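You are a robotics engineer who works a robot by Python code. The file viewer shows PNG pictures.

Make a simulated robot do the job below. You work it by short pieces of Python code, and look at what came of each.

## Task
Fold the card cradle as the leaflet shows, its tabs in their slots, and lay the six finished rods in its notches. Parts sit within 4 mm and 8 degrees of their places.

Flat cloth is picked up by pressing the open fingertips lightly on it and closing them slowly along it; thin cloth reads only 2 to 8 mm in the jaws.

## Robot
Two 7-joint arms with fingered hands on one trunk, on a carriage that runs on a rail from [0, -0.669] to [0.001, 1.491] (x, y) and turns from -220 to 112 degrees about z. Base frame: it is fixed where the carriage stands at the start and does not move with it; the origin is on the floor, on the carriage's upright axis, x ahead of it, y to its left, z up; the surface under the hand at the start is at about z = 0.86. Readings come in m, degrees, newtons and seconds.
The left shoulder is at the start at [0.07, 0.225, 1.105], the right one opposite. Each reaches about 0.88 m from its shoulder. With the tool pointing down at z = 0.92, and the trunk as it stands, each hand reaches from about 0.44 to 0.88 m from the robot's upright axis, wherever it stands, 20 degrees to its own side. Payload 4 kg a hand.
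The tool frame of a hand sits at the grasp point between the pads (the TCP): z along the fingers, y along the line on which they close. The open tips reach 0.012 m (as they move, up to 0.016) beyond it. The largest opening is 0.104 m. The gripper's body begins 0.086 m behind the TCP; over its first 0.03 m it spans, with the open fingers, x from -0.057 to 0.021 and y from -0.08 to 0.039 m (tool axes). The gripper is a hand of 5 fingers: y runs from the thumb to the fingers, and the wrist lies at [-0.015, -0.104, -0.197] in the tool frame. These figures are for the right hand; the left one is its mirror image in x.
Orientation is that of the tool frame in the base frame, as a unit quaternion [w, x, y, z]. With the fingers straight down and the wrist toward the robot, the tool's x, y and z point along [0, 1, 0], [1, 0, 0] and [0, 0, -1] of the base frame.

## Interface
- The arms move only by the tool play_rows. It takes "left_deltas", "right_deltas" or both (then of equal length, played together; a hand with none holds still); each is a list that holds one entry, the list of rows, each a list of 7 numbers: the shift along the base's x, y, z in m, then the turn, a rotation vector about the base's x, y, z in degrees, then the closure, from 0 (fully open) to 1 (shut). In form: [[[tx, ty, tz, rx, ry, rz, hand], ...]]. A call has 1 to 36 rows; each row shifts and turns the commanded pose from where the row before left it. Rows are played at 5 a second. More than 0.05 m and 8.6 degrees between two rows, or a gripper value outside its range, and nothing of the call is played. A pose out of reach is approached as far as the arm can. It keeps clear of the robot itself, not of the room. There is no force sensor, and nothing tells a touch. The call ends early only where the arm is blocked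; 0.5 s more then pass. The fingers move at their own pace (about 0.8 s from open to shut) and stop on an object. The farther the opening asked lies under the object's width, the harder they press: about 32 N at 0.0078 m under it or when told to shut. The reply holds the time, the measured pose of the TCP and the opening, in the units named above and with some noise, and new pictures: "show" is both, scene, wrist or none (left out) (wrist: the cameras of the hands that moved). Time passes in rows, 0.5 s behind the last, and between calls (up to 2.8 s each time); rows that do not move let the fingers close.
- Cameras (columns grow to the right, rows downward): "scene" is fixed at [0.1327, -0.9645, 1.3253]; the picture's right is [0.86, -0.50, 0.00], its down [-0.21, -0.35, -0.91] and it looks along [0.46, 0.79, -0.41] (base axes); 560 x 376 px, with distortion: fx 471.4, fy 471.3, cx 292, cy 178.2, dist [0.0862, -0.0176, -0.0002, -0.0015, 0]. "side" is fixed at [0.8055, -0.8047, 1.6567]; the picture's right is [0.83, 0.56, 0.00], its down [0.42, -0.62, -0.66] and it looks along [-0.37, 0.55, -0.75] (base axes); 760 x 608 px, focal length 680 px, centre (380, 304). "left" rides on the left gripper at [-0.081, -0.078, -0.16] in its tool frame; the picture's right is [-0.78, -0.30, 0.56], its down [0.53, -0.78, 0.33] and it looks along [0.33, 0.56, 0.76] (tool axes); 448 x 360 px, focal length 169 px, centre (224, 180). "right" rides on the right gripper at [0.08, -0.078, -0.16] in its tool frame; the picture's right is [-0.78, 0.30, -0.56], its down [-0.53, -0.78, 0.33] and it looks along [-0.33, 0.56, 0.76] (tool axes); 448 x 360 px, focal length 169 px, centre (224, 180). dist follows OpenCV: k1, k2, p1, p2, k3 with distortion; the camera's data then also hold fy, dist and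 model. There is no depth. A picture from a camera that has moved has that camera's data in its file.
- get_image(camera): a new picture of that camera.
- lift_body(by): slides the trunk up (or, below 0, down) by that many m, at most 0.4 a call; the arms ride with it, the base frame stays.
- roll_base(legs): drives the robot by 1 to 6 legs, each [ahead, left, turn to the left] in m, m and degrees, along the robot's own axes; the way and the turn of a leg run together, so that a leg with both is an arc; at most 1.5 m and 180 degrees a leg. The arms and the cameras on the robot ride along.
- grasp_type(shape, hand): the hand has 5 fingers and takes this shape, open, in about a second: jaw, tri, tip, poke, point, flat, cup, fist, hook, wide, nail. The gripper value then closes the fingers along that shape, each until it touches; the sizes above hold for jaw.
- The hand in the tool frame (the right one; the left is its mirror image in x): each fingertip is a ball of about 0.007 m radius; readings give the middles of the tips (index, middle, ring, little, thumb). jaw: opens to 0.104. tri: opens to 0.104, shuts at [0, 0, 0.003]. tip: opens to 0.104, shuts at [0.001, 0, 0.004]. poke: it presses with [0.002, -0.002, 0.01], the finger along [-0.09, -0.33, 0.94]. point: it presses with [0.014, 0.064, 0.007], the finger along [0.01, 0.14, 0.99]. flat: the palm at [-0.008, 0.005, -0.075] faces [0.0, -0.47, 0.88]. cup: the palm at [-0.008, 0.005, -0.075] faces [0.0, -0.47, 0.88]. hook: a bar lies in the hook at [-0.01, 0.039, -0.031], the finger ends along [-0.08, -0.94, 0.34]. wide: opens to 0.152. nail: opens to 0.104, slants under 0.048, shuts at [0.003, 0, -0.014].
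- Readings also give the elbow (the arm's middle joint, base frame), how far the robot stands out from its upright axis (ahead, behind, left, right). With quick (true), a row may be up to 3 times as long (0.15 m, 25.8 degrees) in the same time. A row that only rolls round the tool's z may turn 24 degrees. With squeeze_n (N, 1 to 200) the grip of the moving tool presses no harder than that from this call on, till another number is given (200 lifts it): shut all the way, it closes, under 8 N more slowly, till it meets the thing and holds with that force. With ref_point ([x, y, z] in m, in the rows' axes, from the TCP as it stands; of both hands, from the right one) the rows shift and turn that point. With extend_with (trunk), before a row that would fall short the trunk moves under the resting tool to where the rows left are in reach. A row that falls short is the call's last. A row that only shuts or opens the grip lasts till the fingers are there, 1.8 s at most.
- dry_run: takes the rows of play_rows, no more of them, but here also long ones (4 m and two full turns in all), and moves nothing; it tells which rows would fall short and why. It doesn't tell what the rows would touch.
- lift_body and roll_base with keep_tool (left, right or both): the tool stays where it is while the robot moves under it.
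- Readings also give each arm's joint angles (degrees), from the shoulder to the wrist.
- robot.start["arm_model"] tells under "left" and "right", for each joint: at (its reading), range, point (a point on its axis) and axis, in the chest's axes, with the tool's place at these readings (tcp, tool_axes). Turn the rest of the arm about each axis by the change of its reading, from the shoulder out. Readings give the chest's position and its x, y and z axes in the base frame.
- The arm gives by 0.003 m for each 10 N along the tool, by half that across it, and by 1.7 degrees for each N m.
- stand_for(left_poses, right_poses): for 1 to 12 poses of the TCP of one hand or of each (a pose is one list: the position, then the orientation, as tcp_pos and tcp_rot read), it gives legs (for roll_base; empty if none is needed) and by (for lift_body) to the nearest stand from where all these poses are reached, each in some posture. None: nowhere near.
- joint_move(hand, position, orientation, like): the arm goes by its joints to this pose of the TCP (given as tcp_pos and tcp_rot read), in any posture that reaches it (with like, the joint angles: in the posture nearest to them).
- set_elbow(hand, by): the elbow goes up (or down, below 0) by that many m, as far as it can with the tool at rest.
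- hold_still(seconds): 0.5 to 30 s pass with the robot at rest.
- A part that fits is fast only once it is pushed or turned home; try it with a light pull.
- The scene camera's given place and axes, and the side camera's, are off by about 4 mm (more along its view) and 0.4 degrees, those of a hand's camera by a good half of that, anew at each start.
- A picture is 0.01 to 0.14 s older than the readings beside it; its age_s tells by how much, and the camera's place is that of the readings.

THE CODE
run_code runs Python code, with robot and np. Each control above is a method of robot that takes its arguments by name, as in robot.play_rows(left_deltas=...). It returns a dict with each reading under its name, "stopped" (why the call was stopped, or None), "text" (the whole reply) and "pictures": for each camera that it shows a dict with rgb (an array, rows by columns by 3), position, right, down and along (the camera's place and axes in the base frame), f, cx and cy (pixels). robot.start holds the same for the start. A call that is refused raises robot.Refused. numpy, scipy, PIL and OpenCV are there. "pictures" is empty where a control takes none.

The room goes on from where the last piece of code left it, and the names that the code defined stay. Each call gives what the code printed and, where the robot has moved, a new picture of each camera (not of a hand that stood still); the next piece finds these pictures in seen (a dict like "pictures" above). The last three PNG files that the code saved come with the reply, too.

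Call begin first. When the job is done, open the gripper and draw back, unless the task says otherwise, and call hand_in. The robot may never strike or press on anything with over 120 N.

Request:
begin()

```text
The code runs in /workdir/runs/start0.
time_s: 0.0
left_tcp_pos: [0.6219, -0.0635, 1.1828]
left_tcp_rot: [0.0, 0.707, 0.707, -0.001]
left_gripper_width: 0.1035
left_shape: jaw
left_fingertips: [[-0.0058, 0.0583, 0.0026], [0.0106, 0.0589, 0.0041], [0.0277, 0.0602, 0.0006], [0.0434, 0.0573, -0.019], [0.0004, -0.0589, 0.0021]]
left_joint angles: [92.8, -16.6, -27.4, 59.6, 15.2, -115.1, 35.4]
left_elbow: [0.3951, 0.1205, 1.1382]
right_tcp_pos: [0.3546, -0.522, 1.1188]
right_tcp_rot: [0.0, 0.707, 0.707, -0.001]
right_gripper_width: 0.1035
right_shape: jaw
right_fingertips: [[0.0061, 0.0582, 0.0031], [-0.0107, 0.0592, 0.0042], [-0.0273, 0.059, -0.0004], [-0.0425, 0.0572, -0.0193], [-0.0002, -0.0585, 0.0019]]
right_joint angles: [2.7, 76.8, 54.8, 108.7, 85.5, -112.0, 8.4]
right_elbow: [0.0825, -0.56, 1.0436]
trunk travel left (down, up): [-0.6, 0.34]
robot x, y, heading: [-0.0007, 0.0028, 0.3]
stands out: [0.698, 0.228, 1.711, 0.889]
chest position: [-0.0005, 0.0006, 1.1053]
chest axes: [[1.0, 0.0, 0.0], [0.0, 1.0, 0.0], [0.0, 0.0, 1.0]]
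at 0 s; pictures: scene, right, left, side
```

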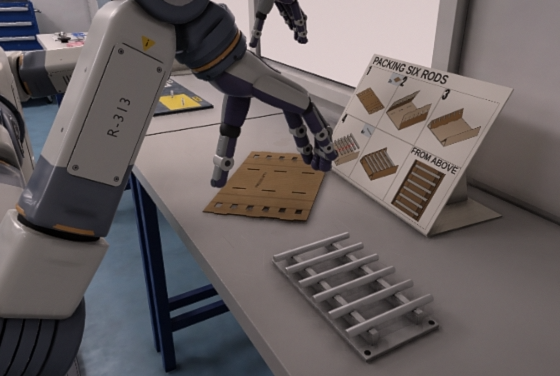

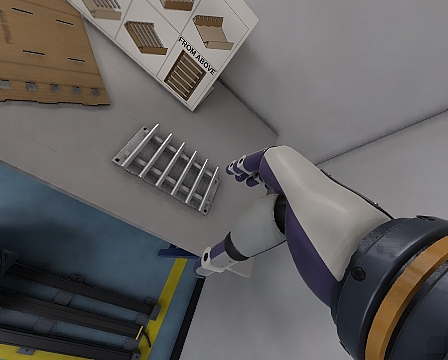

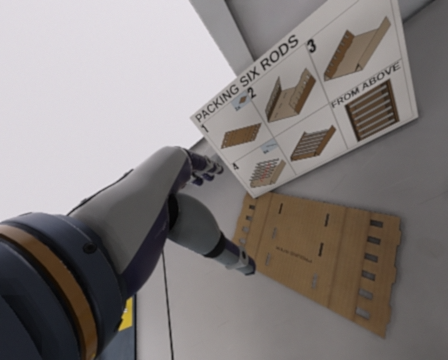

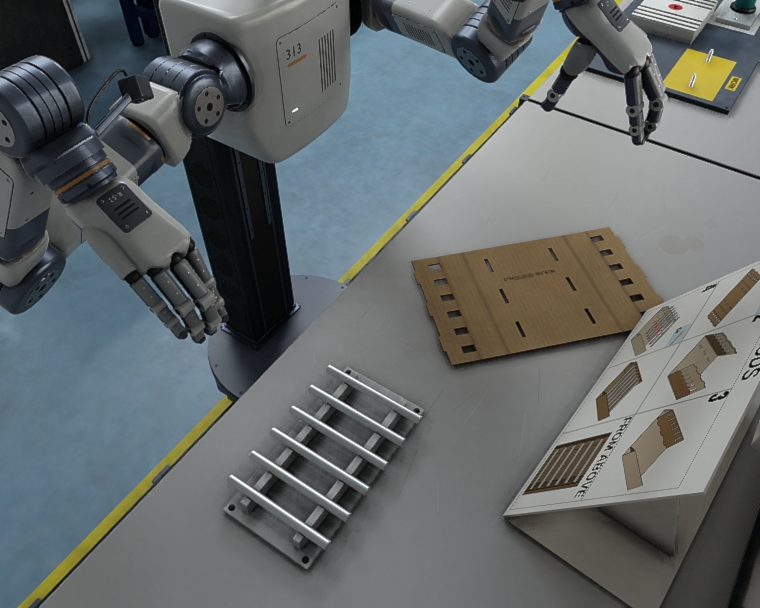

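```python
import cv2, json
from PIL import Image
print(robot.start.keys())
P=robot.start['pictures']
for k,v in P.items():
    print(k,{a:(b if a!='rgb' else b.shape) for a,b in v.items()})
print(json.dumps(robot.start['arm_model']))
def crop(rgb,box,s,name):
    x0,y0,x1,y1=box
    im=Image.fromarray(rgb).crop(box).resize((int((x1-x0)*s),int((y1-y0)*s)),Image.LANCZOS)
    im.save(name)
crop(P['scene']['rgb'],(320,40,520,240),5,'a.png')
crop(P['left']['rgb'],(180,0,430,200),5,'b.png')
crop(P['side']['rgb'],(400,210,680,380),4,'c.png')
```

```text
dict_keys(['stopped', 'text', 'time_s', 'left_tcp_pos', 'left_tcp_rot', 'left_gripper_width', 'left_shape', 'left_fingertips', 'left_joint angles', 'left_elbow', 'right_tcp_pos', 'right_tcp_rot', 'right_gripper_width', 'right_shape', 'right_fingertips', 'right_joint angles', 'right_elbow', 'trunk travel left (down, up)', 'robot x, y, heading', 'stands out', 'chest position', 'chest axes', 'pictures', 'arm_model'])
scene {'position': array([ 0.1327, -0.9645,  1.3253]), 'right': array([ 0.8647, -0.5022,  0.    ]), 'down': array([-0.2058, -0.3544, -0.9122]), 'along': array([ 0.4581,  0.7888, -0.4098]), 'f': 471.4, 'cx': 292.0, 'cy': 178.2, 'fy': 471.3, 'dist': array([ 0.0862, -0.0176, -0.0002, -0.0015,  0.    ]), 'model': 'radial', 'age_s': 0.091, 'rgb': (376, 560, 3)}
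right {'position': array([ 0.2772, -0.4402,  1.2787]), 'right': array([ 0.2964, -0.7763,  0.5563]), 'down': array([-0.7764, -0.5351, -0.3329]), 'along': array([ 0.5561, -0.3333, -0.7613]), 'f': 169.0, 'cx': 224.0, 'cy': 180.0, 'age_s': 0.065, 'rgb': (360, 448, 3)}
left {'position': array([ 0.5442, -0.1456,  1.343 ]), 'right': array([-0.2964, -0.7763, -0.5564]), 'down': array([-0.7768,  0.5347, -0.3325]), 'along': array([ 0.5556,  0.3337, -0.7616]), 'f': 169.0, 'cx': 224.0, 'cy': 180.0, 'age_s': 0.073, 'rgb': (360, 448, 3)}
side {'position': array([ 0.8055, -0.8047,  1.6567]), 'right': array([0.8301, 0.5576, 0.    ]), 'down': array([ 0.4182, -0.6225, -0.6615]), 'along': array([-0.3689,  0.5491, -0.7499]), 'f': 679.6, 'cx': 380.0, 'cy': 304.0, 'age_s': 0.091, 'rgb': (608, 760, 3)}
{"left": {"at": [92.77, -16.63, -27.4, 59.56, 15.2, -115.1, 35.44], "range": [[-66.0, 170.0], [-23.0, 147.0], [-147.0, 147.0], [2.0, 144.0], [-164.0, 164.0], [-115.0, 115.0], [-172.0, 172.0]], "point": [[0.07, 0.155, 0.0], [0.07, 0.225, 0.0], [0.1676, 0.1958, 0.0047], [0.3919, 0.1189, 0.0334], [0.4444, 0.0646, 0.1054], [0.5172, -0.0496, 0.2757], [0.5503, -0.0496, 0.2317]], "axis": [[0.0, -1.0, 0.0], [-0.0484, 0.0, 0.9988], [-0.9571, 0.2862, -0.0464], [-0.2315, -0.8507, -0.4719], [-0.3344, 0.5251, -0.7826], [-0.463, -0.8148, -0.3489], [-0.6015, -0.0003, 0.7988]], "slides": [false, false, false, false, false, false, false], "tcp": [0.6216, -0.0646, 0.0784], "tool_axes": [[-0.0003, 1.0, 0.0002], [1.0, 0.0003, -0.0004], [-0.0004, 0.0002, -1.0]]}, "right": {"at": [2.67, 76.75, 54.77, 108.68, 85.51, -111.99, 8.35], "range": [[-66.0, 170.0], [-23.0, 147.0], [-147.0, 147.0], [2.0, 144.0], [-164.0, 164.0], [-115.0, 115.0], [-172.0, 172.0]], "point": [[0.07, -0.155, 0.0], [0.07, -0.225, 0.0], [0.0711, -0.3243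, -0.0234], [0.0844, -0.5597, -0.0614], [0.14, -0.5656, 0.0267], [0.2504, -0.5363, 0.2119], [0.2835, -0.5363, 0.1679]], "axis": [[0.0, -1.0, 0.0], [-0.9989, 0.0, -0.0466], [0.0107, -0.9734, -0.2289], [-0.8421, -0.1322, 0.5229], [0.5075, 0.1344, 0.8511], [0.1163, -0.9894, 0.0869], [0.6017, 0.0006, -0.7987]], "slides": [false, false, false, false, false, false, false], "tcp": [0.3548, -0.5212, 0.0146], "tool_axes": [[-0.0003, 1.0, 0.0005], [1.0, 0.0003, -0.0002], [-0.0002, 0.0005, -1.0]]}}
at 0 s; pictures: a.png, b.png, c.png
```

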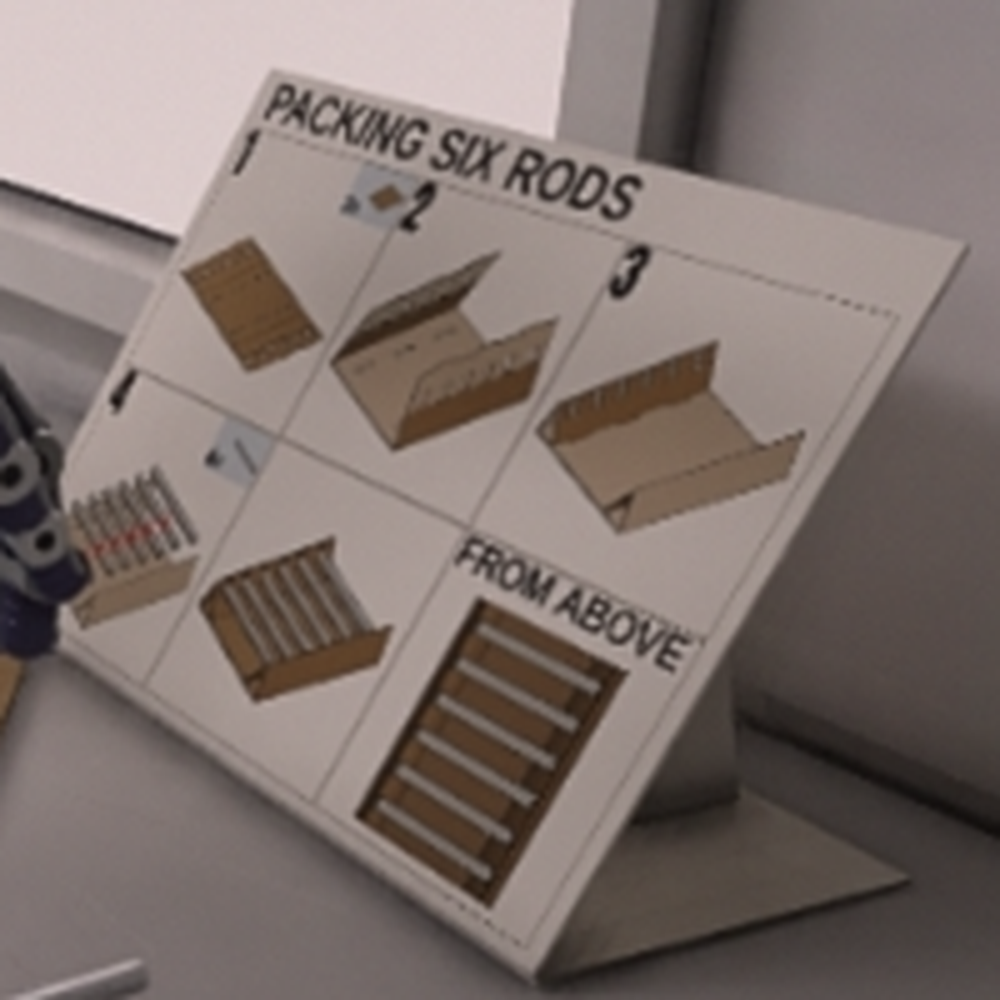

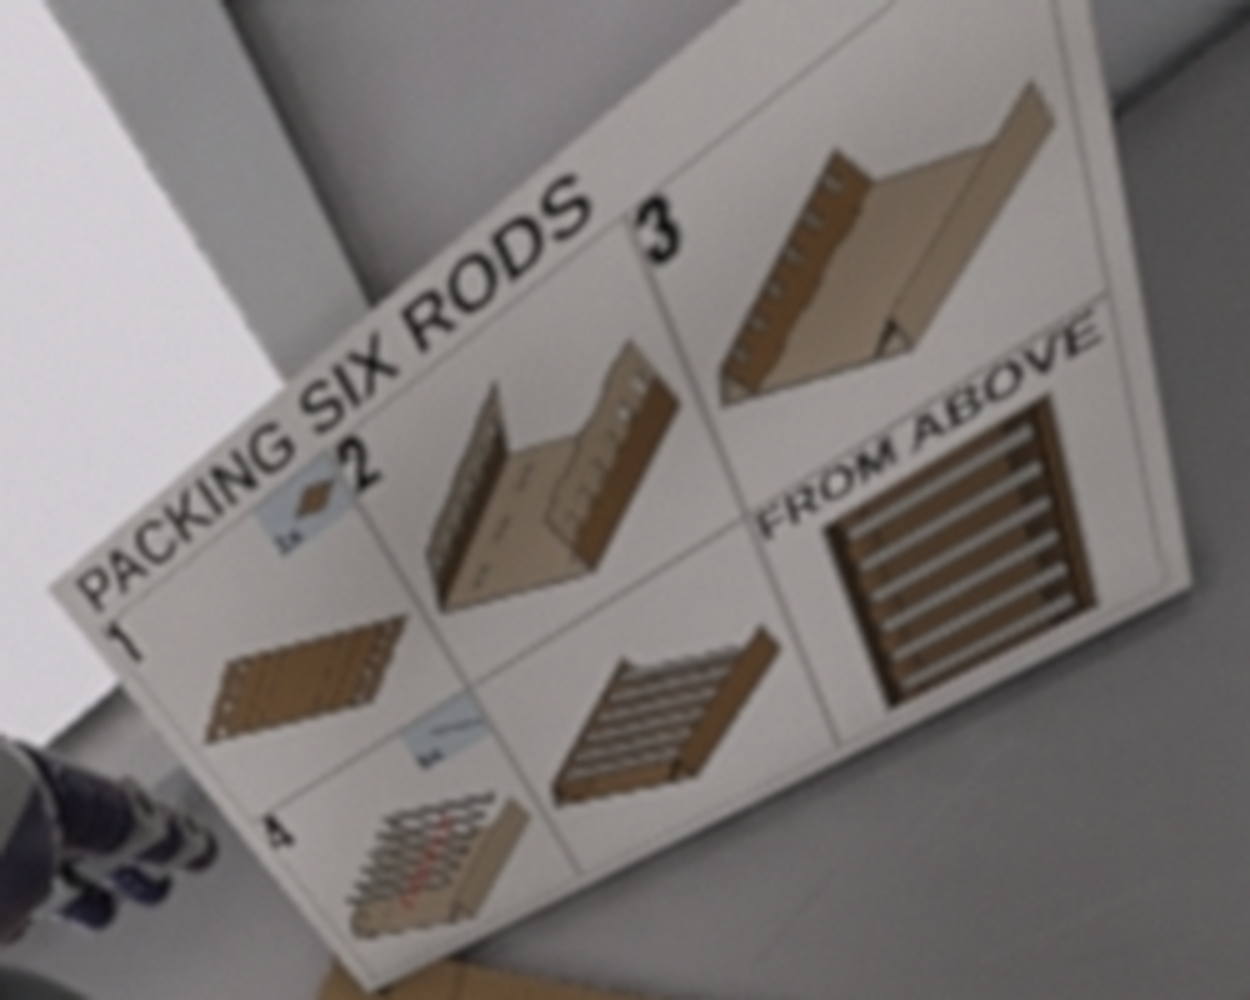

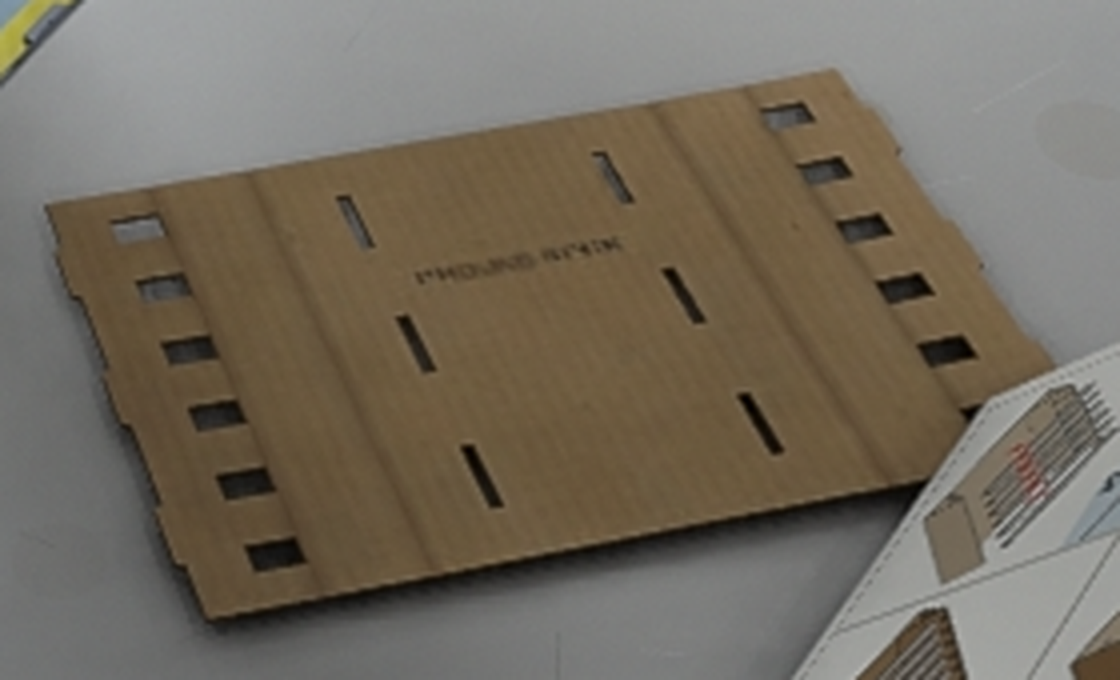

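```python
from scipy.spatial.transform import Rotation as Rot
def cam_R(c): 
    R=np.array([c['right'],c['down'],c['along']],float)
    u,_,vt=np.linalg.svd(R); return u@vt
def proj(c,X):
    X=np.asarray(X,float)
    Y=(X-np.array(c['position']))@cam_R(c).T
    x=Y[...,0]/Y[...,2]; y=Y[...,1]/Y[...,2]
    if 'dist' in c and c['dist'] is not None:
        k1,k2,p1,p2,k3=c['dist']; r2=x*x+y*y
        g=1+k1*r2+k2*r2**2+k3*r2**3
        x,y=x*g+2*p1*x*y+p2*(r2+2*x*x), y*g+p1*(r2+2*y*y)+2*p2*x*y
    return np.stack([c['f']*x+c['cx'],c.get('fy',c['f'])*y+c['cy']],-1)
def ray(c,uv):
    uv=np.asarray(uv,float)
    x=(uv[0]-c['cx'])/c['f']; y=(uv[1]-c['cy'])/c.get('fy',c['f'])
    if 'dist' in c and c['dist'] is not None:
        K=np.array([[c['f'],0,c['cx']],[0,c['fy'],c['cy']],[0,0,1]])
        x,y=cv2.undistortPoints(uv.reshape(1,1,2),K,np.array(c['dist']))[0,0]
    d=cam_R(c).T@np.array([x,y,1.]); return d/np.linalg.norm(d)
def onz(c,uv,z):
    d=ray(c,uv); p=np.array(c['position']); return p+d*(z-p[2])/d[2]
def tri(obs):
    A=np.zeros((3,3)); b=np.zeros(3)
    for c,uv in obs:
        d=ray(c,uv); M=np.eye(3)-np.outer(d,d); A+=M; b+=M@np.array(c['position'])
    X=np.linalg.solve(A,b)
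    return X,[np.round(proj(c,X)-np.array(uv),1) for c,uv in obs]
def rect(c,O,U,V,nu,nv,res):
    # picture of plane O + i*res*U + j*res*V
    i,j=np.meshgrid(np.arange(nu),np.arange(nv))
    X=np.array(O)+i[...,None]*res*np.array(U)+j[...,None]*res*np.array(V)
    uv=proj(c,X).astype(np.float32)
    return cv2.remap(c['rgb'],uv[...,0]-0.0,uv[...,1]-0.0,cv2.INTER_CUBIC)
def top(c,x0,x1,y0,y1,z,res=0.0005,grid=0.05):
    # up = +x, left = +y
    nu=int((y1-y0)/res); nv=int((x1-x0)/res)
    im=rect(c,[x1,y1,z],[0,-1,0],[-1,0,0],nu,nv,res).copy()
    if grid:
        for x in np.arange(np.ceil(x0/grid)*grid,x1,grid):
            for y in np.arange(np.ceil(y0/grid)*grid,y1,grid):
                cv2.drawMarker(im,(int(round((y1-y)/res)),int(round((x1-x)/res))),(0,255,0),cv2.MARKER_CROSS,7,1)
            cv2.putText(im,'%.2f'%x,(0,int((x1-x)/res)),0,0.4,(255,255,0),1)
        for y in np.arange(np.ceil(y0/grid)*grid,y1,grid):
            cv2.putText(im,'%.2f'%y,(int((y1-y)/res)-15,12),0,0.4,(255,255,0),1)
    return im
def save(im,name): Image.fromarray(im).save(name)
save(top(P['side'],0.3,0.95,-0.6,0.25,0.86,0.0007),'a.png')
save(top(P['scene'],0.3,0.95,-0.6,0.25,0.86,0.0007),'b.png')
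save(top(P['left'],0.3,0.95,-0.6,0.25,0.86,0.0007),'c.png')
```

```text
at 0 s; pictures: a.png, b.png, c.png
```

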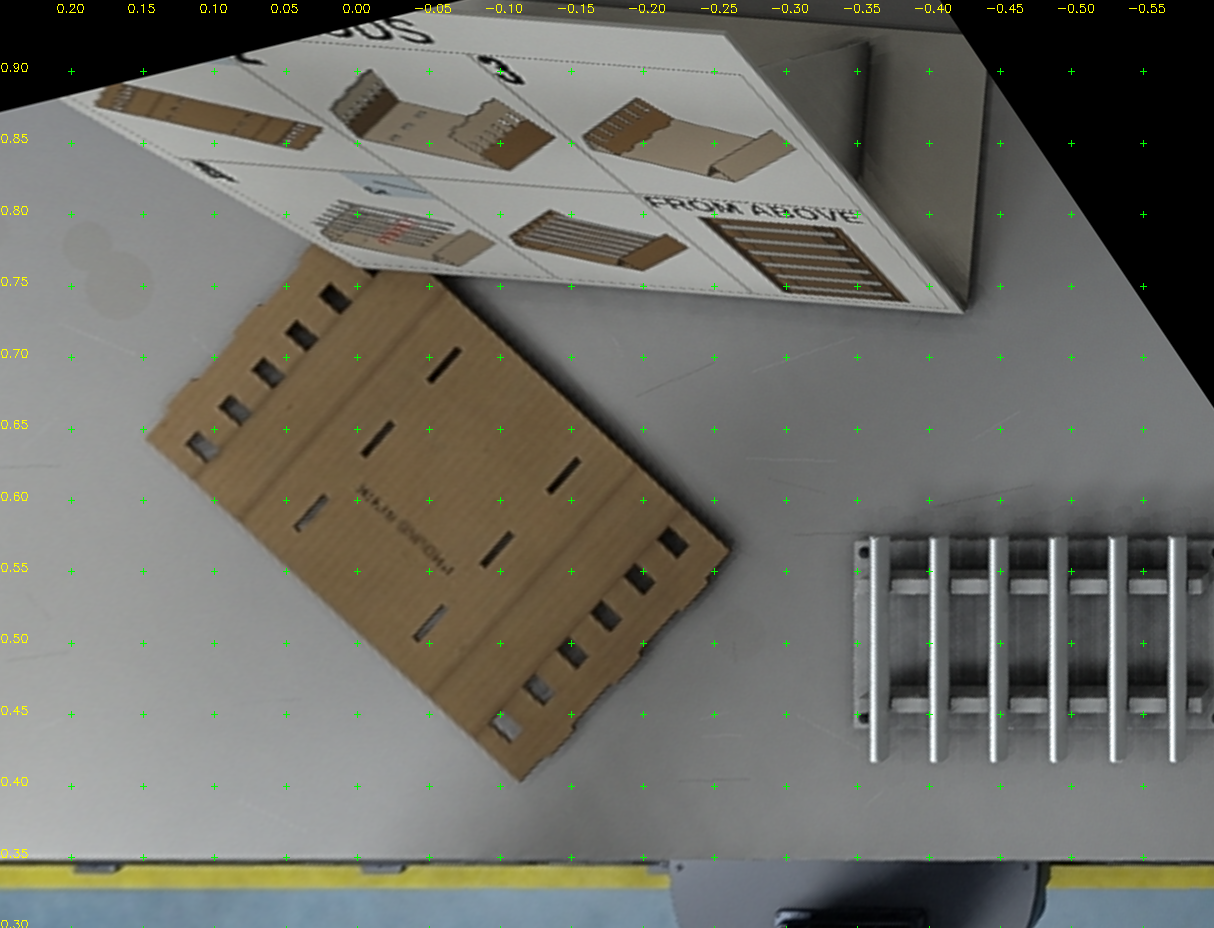

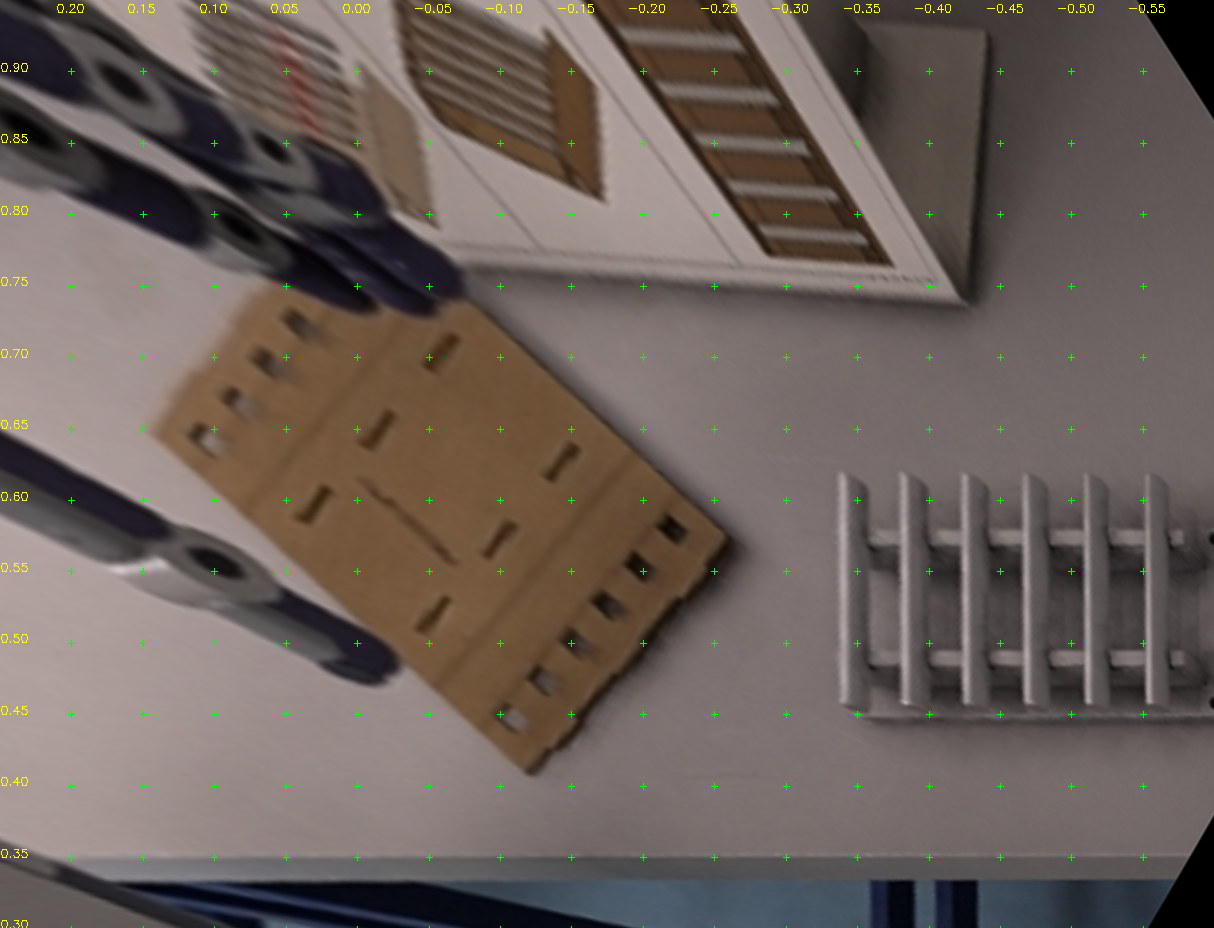

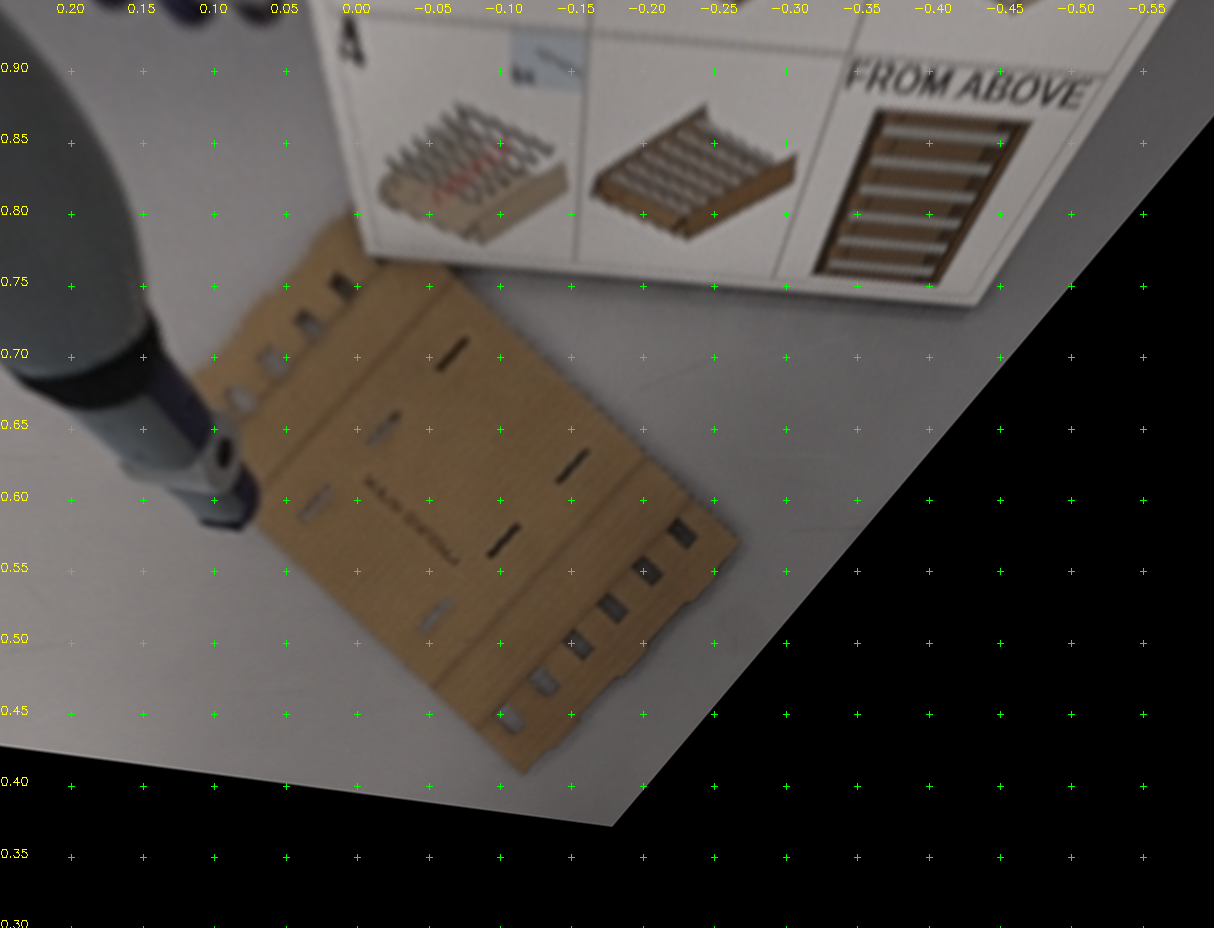

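```python
print('TL',tri([(P['scene'],(374.5,54)),(P['left'],(190,117))]))
print('TR',tri([(P['scene'],(513,88.5)),(P['side'],(704,492))]))
print('BR',tri([(P['scene'],(428,236)),(P['side'],(503,517)),(P['left'],(418,117))]))
print('BL',tri([(P['side'],(642,314)),(P['left'],(254,198))]))
crop(P['scene']['rgb'],(190,130,350,240),7,'a.png')
crop(P['right']['rgb'],(0,0,240,230),5,'b.png')
crop(P['side']['rgb'],(480,240,760,608),3.5,'c.png')
```

```text
TL (array([ 0.91769992, -0.02481568,  1.12393501]), [array([ 0.5, -0.6]), array([0.3, 0.8])])
TR (array([ 0.88714306, -0.43800164,  1.12358686]), [array([-0.3, -0.2]), array([0. , 0.7])])
BR (array([ 0.73406565, -0.42999445,  0.86454824]), [array([-1.2, -0.4]), array([0.1, 1.6]), array([ 0.1, -0.3])])
BL (array([ 0.76408589, -0.01375683,  0.86535374]), [array([ 3., -1.]), array([1.3, 0.7])])
at 0 s; pictures: a.png, b.png, c.png
```

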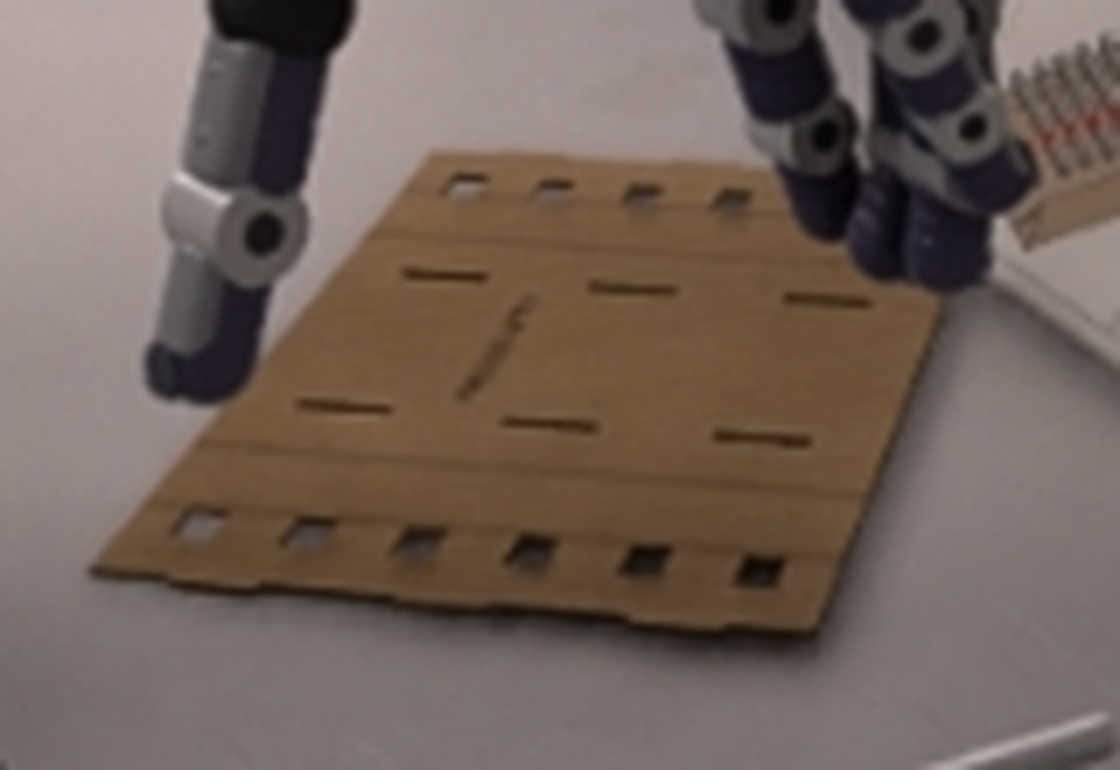

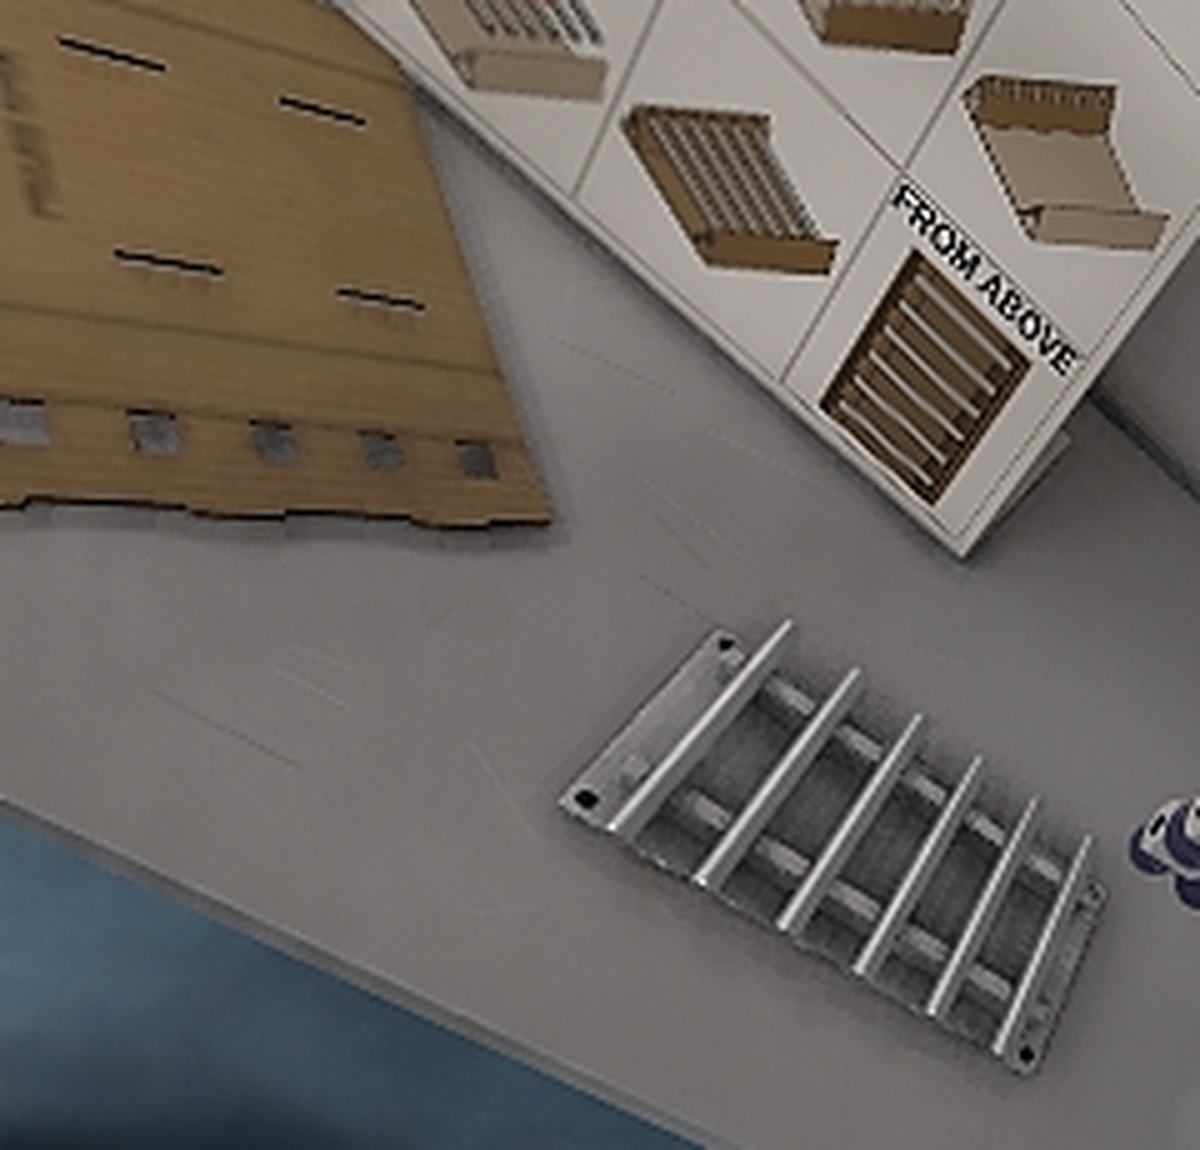

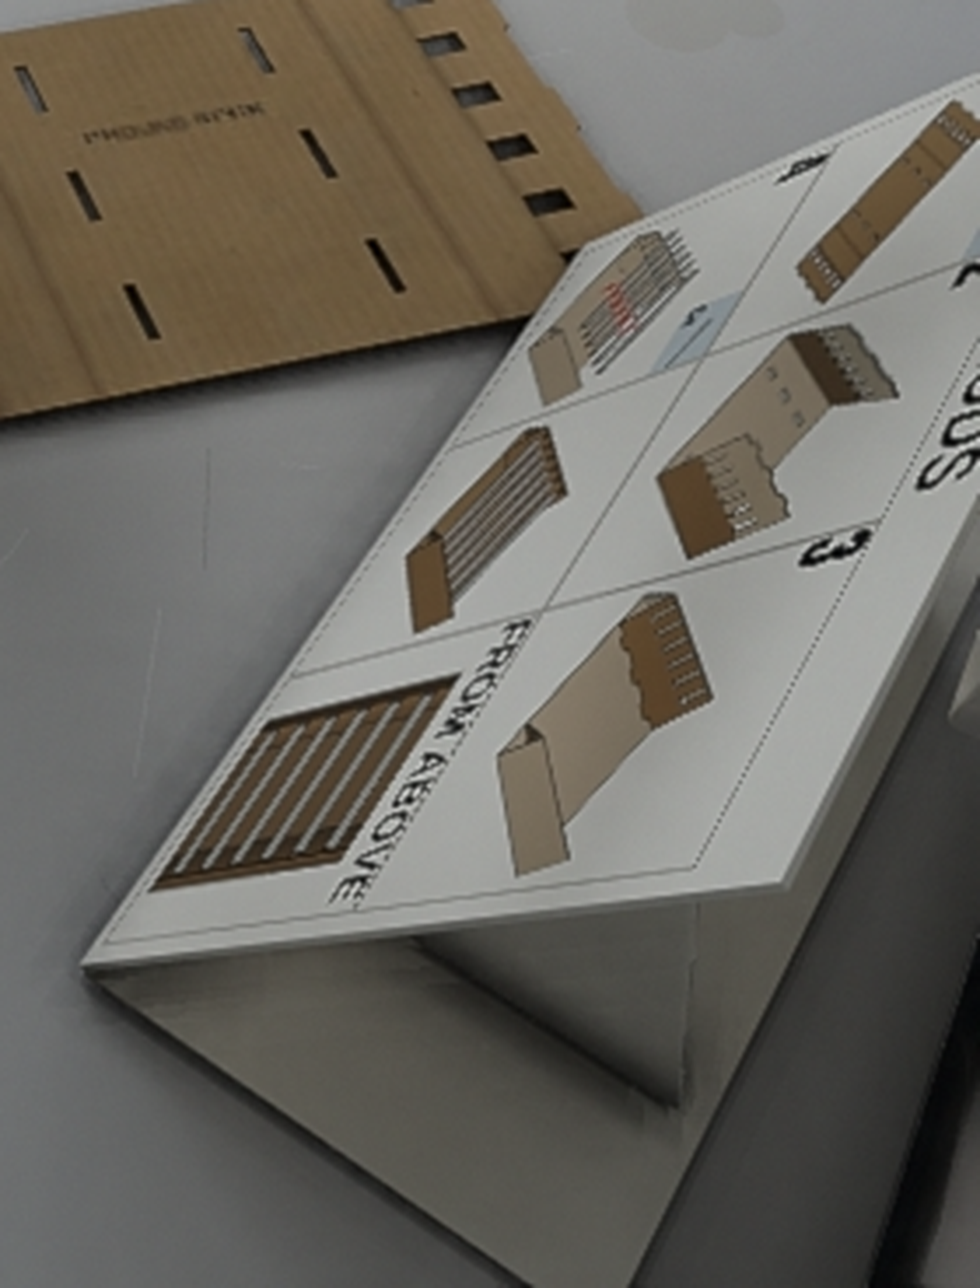

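```python
def q2R(q): return Rot.from_quat([q[1],q[2],q[3],q[0]]).as_matrix()
def R2q(R):
    q=Rot.from_matrix(R).as_quat(); return [float(q[3]),float(q[0]),float(q[1]),float(q[2])]
RD=np.array([[0,1,0],[1,0,0],[0,0,-1.]])
def Rz(a): return Rot.from_euler('z',a,degrees=True).as_matrix()
def Ry(a): return Rot.from_euler('y',a,degrees=True).as_matrix()
def Rx(a): return Rot.from_euler('x',a,degrees=True).as_matrix()
def Rax(ax,a): 
    ax=np.array(ax,float); return Rot.from_rotvec(ax/np.linalg.norm(ax)*np.radians(a)).as_matrix()
S={'last':robot.start}
CMD={h:[np.array(robot.start[h+'_tcp_pos']),RD.copy(),0.0] for h in('left','right')}
def meas(h,r=None):
    r=r or S['last']; return np.array(r[h+'_tcp_pos']),q2R(r[h+'_tcp_rot'])
def sync(h=None):
    for k in ([h] if h else ['left','right']):
        p,R=meas(k); CMD[k][0]=p; CMD[k][1]=R
def rep(r=None,hs=('left','right')):
    r=r or S['last']
    for h in hs:
        p,R=meas(h,r)
        e=Rot.from_matrix(R@CMD[h][1].T).as_rotvec()
        print(h,'p',np.round(p,4),'err mm',np.round((p-CMD[h][0])*1000,1),'rot err',np.round(np.degrees(e),1),'w',r[h+'_gripper_width'],'q',r[h+'_joint angles'],'elb',r[h+'_elbow'])
    print('t',r['time_s'],'stopped',r['stopped'],'chest',r['chest position'])
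def mkrows(tg,step=0.03,ang=7.0,n=None):
    # tg: {hand:[(p,R,g),...]} equal numbers of waypoints
    hs=list(tg); rows={h:[] for h in hs}; cur={h:[CMD[h][0].copy(),CMD[h][1].copy(),CMD[h][2]] for h in hs}
    for k in range(len(tg[hs[0]])):
        d={};N=n or 1
        for h in hs:
            p,R,g=tg[h][k]
            p=cur[h][0] if p is None else np.array(p,float); R=cur[h][1] if R is None else R; g=cur[h][2] if g is None else g
            dp=p-cur[h][0]; rv=np.degrees(Rot.from_matrix(R@cur[h][1].T).as_rotvec())
            d[h]=(dp,rv,cur[h][2],g); cur[h]=[p,R,g]
            N=max(N,int(np.ceil(np.linalg.norm(dp)/step-1e-9)),int(np.ceil(np.linalg.norm(rv)/ang-1e-9)))
        for h in hs:
            dp,rv,g0,g1=d[h]
            for i in range(N): rows[h].append([float(x) for x in list(dp/N)+list(rv/N)+[min(1,max(0,g0+(g1-g0)*(i+1)/N))]])
    return rows,cur
def norm_tg(left,right):
    tg={}
    for h,v in(('left',left),('right',right)):
        if v is not None: tg[h]=v if isinstance(v,list) else [v]
    return tg
def dry(left=None,right=None):
    rows,cur=mkrows(norm_tg(left,right),step=0.05,ang=8.5)
    if len(list(rows.values())[0])>36: rows,cur=mkrows(norm_tg(left,right),step=0.3,ang=40)
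    r=robot.dry_run(**{h+'_deltas':[v] for h,v in rows.items()})
    print(r['text']); return r
def go(left=None,right=None,step=0.03,ang=7.0,n=None,quiet=False,**kw):
    rows,cur=mkrows(norm_tg(left,right),step,ang,n)
    N=len(list(rows.values())[0])
    for i in range(0,N,36):
        r=robot.play_rows(**{h+'_deltas':[v[i:i+36]] for h,v in rows.items()},**kw)
        S['last']=r
        if r['stopped']:
            print('STOPPED',r['text'])
            for h in rows: sync(h); CMD[h][2]=rows[h][min(N-1,i+35)][6]
            return r
    for h in rows: CMD[h]=cur[h]
    if not quiet: rep(r,list(rows))
    return r
def pic(name): return robot.get_image(camera=name)['pictures'][name]
dry(right=[([0.45,-0.40,1.10],RD,0),([0.68,-0.25,1.0],RD,0)])
dry(left=[([0.62,0.15,1.1],RD,0),([0.62,0.15,0.95],RD,0)])
```

```text
every row is in reach
right fingertips at the last pose, as now bent (base frame): [[0.738, -0.243, 0.998], [0.739, -0.26, 0.997], [0.739, -0.277, 1.001], [0.737, -0.292, 1.02], [0.621, -0.249, 0.999]]
every row is in reach
left fingertips at the last pose, as now bent (base frame): [[0.678, 0.143, 0.947], [0.679, 0.16, 0.946], [0.68, 0.177, 0.95], [0.677, 0.192, 0.969], [0.561, 0.149, 0.948]]
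at 3 s; pictures: scene, side
```

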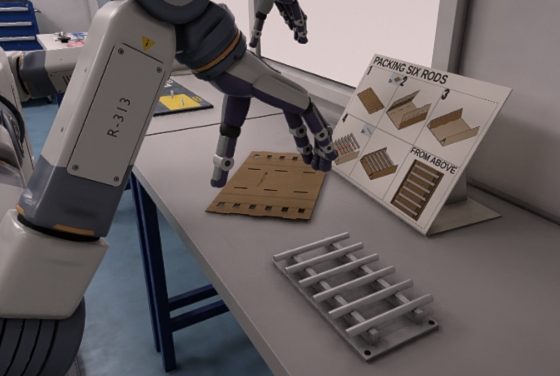

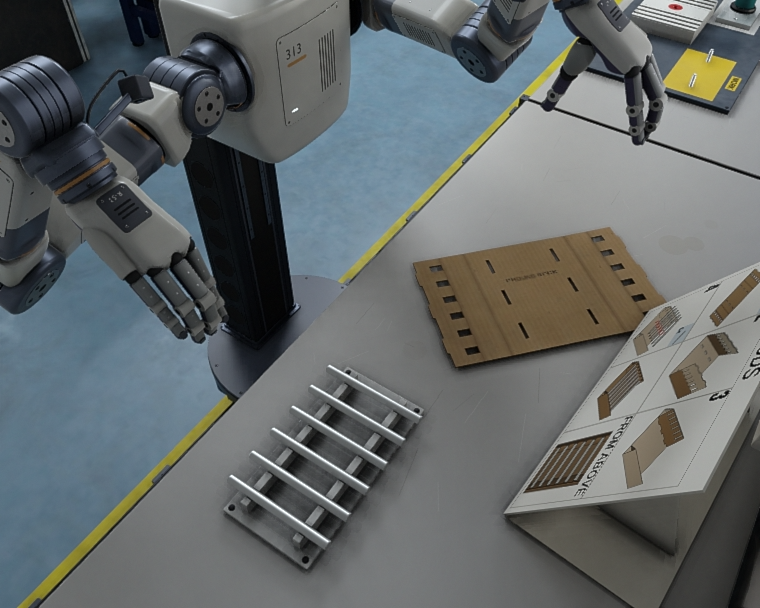

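```python
s1=seen['side']
print({a:b for a,b in s1.items() if a!='rgb'})
a=P['side']['rgb'].astype(int); b=s1['rgb'].astype(int)
d=np.clip(128+3*(b-a),0,255).astype(np.uint8); save(d,'a.png')
robot.hold_still(seconds=5)
s2=pic('side')
d=np.clip(128+3*(s2['rgb'].astype(int)-b),0,255).astype(np.uint8); save(d,'b.png')
```

```text
{'position': array([ 0.8055, -0.8047,  1.6567]), 'right': array([0.8301, 0.5576, 0.    ]), 'down': array([ 0.4182, -0.6225, -0.6615]), 'along': array([-0.3689,  0.5491, -0.7499]), 'f': 679.6, 'cx': 380.0, 'cy': 304.0, 'age_s': 0.08}
at 11 s; pictures: scene, side, a.png, b.png
```

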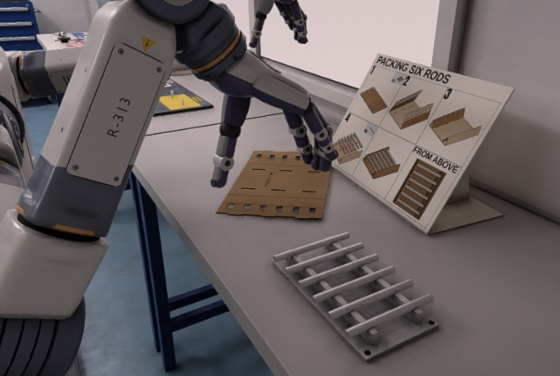

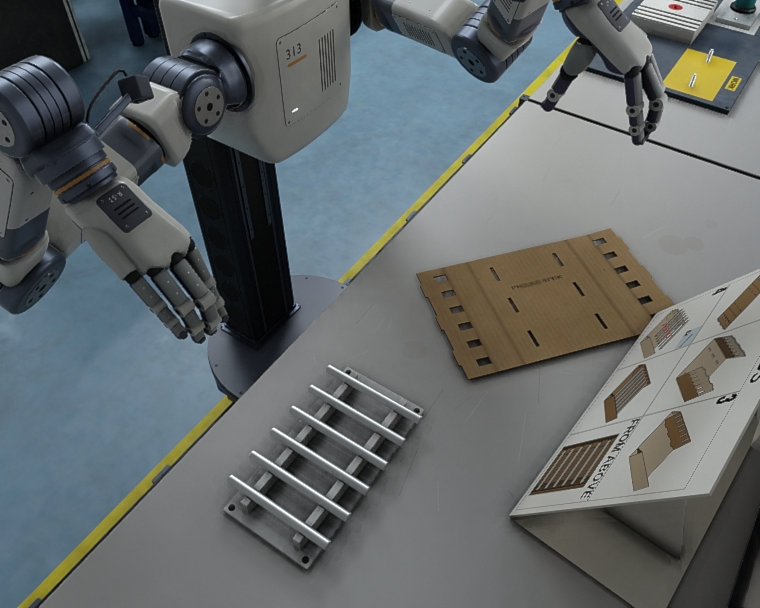

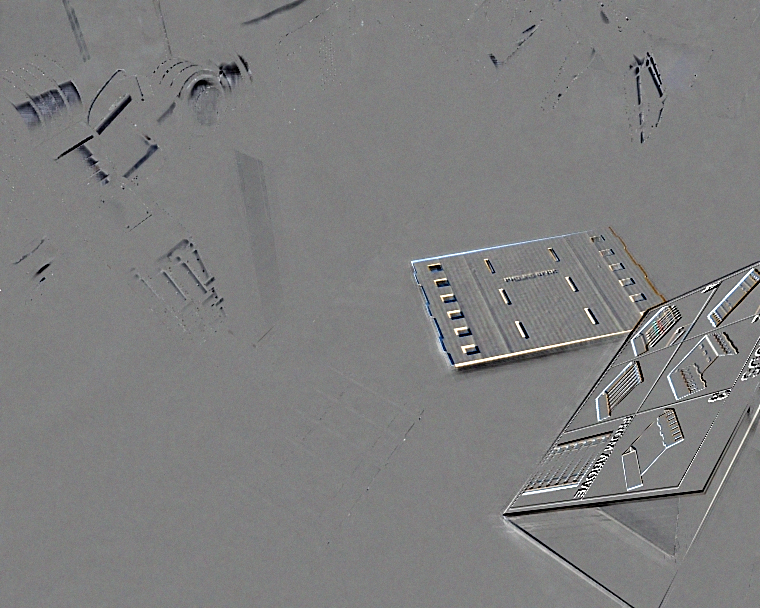

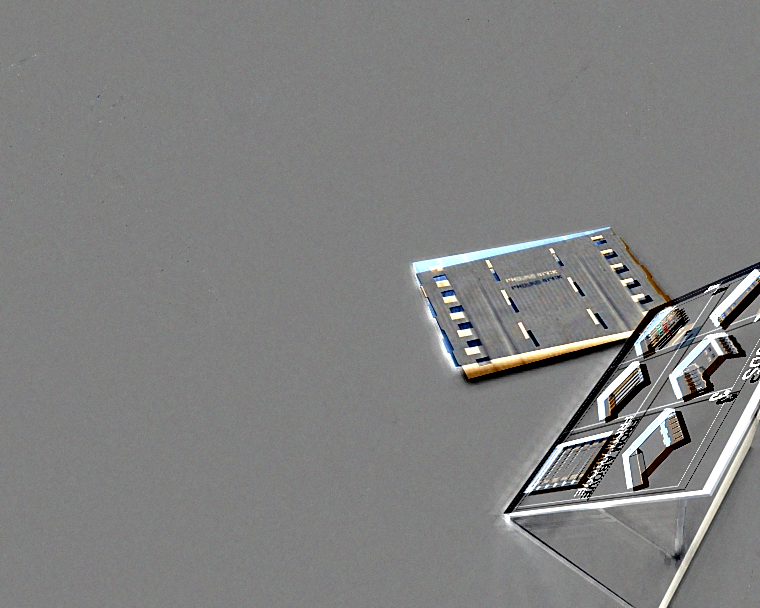

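```python
s3=dict(seen)
save(top(s3['side'],0.3,0.95,-0.6,0.25,0.863,0.0007),'a.png')
save(top(s3['scene'],0.3,0.95,-0.6,0.25,0.863,0.0007),'b.png')
A=np.array(Image.fromarray(P['side']['rgb']).crop((590,260,710,360)).resize((720,600),Image.LANCZOS))
B=np.array(Image.fromarray(s3['side']['rgb']).crop((590,260,710,360)).resize((720,600),Image.LANCZOS))
save(np.hstack([A,B]),'c.png')
```

```text
at 11 s; pictures: a.png, b.png, c.png
```

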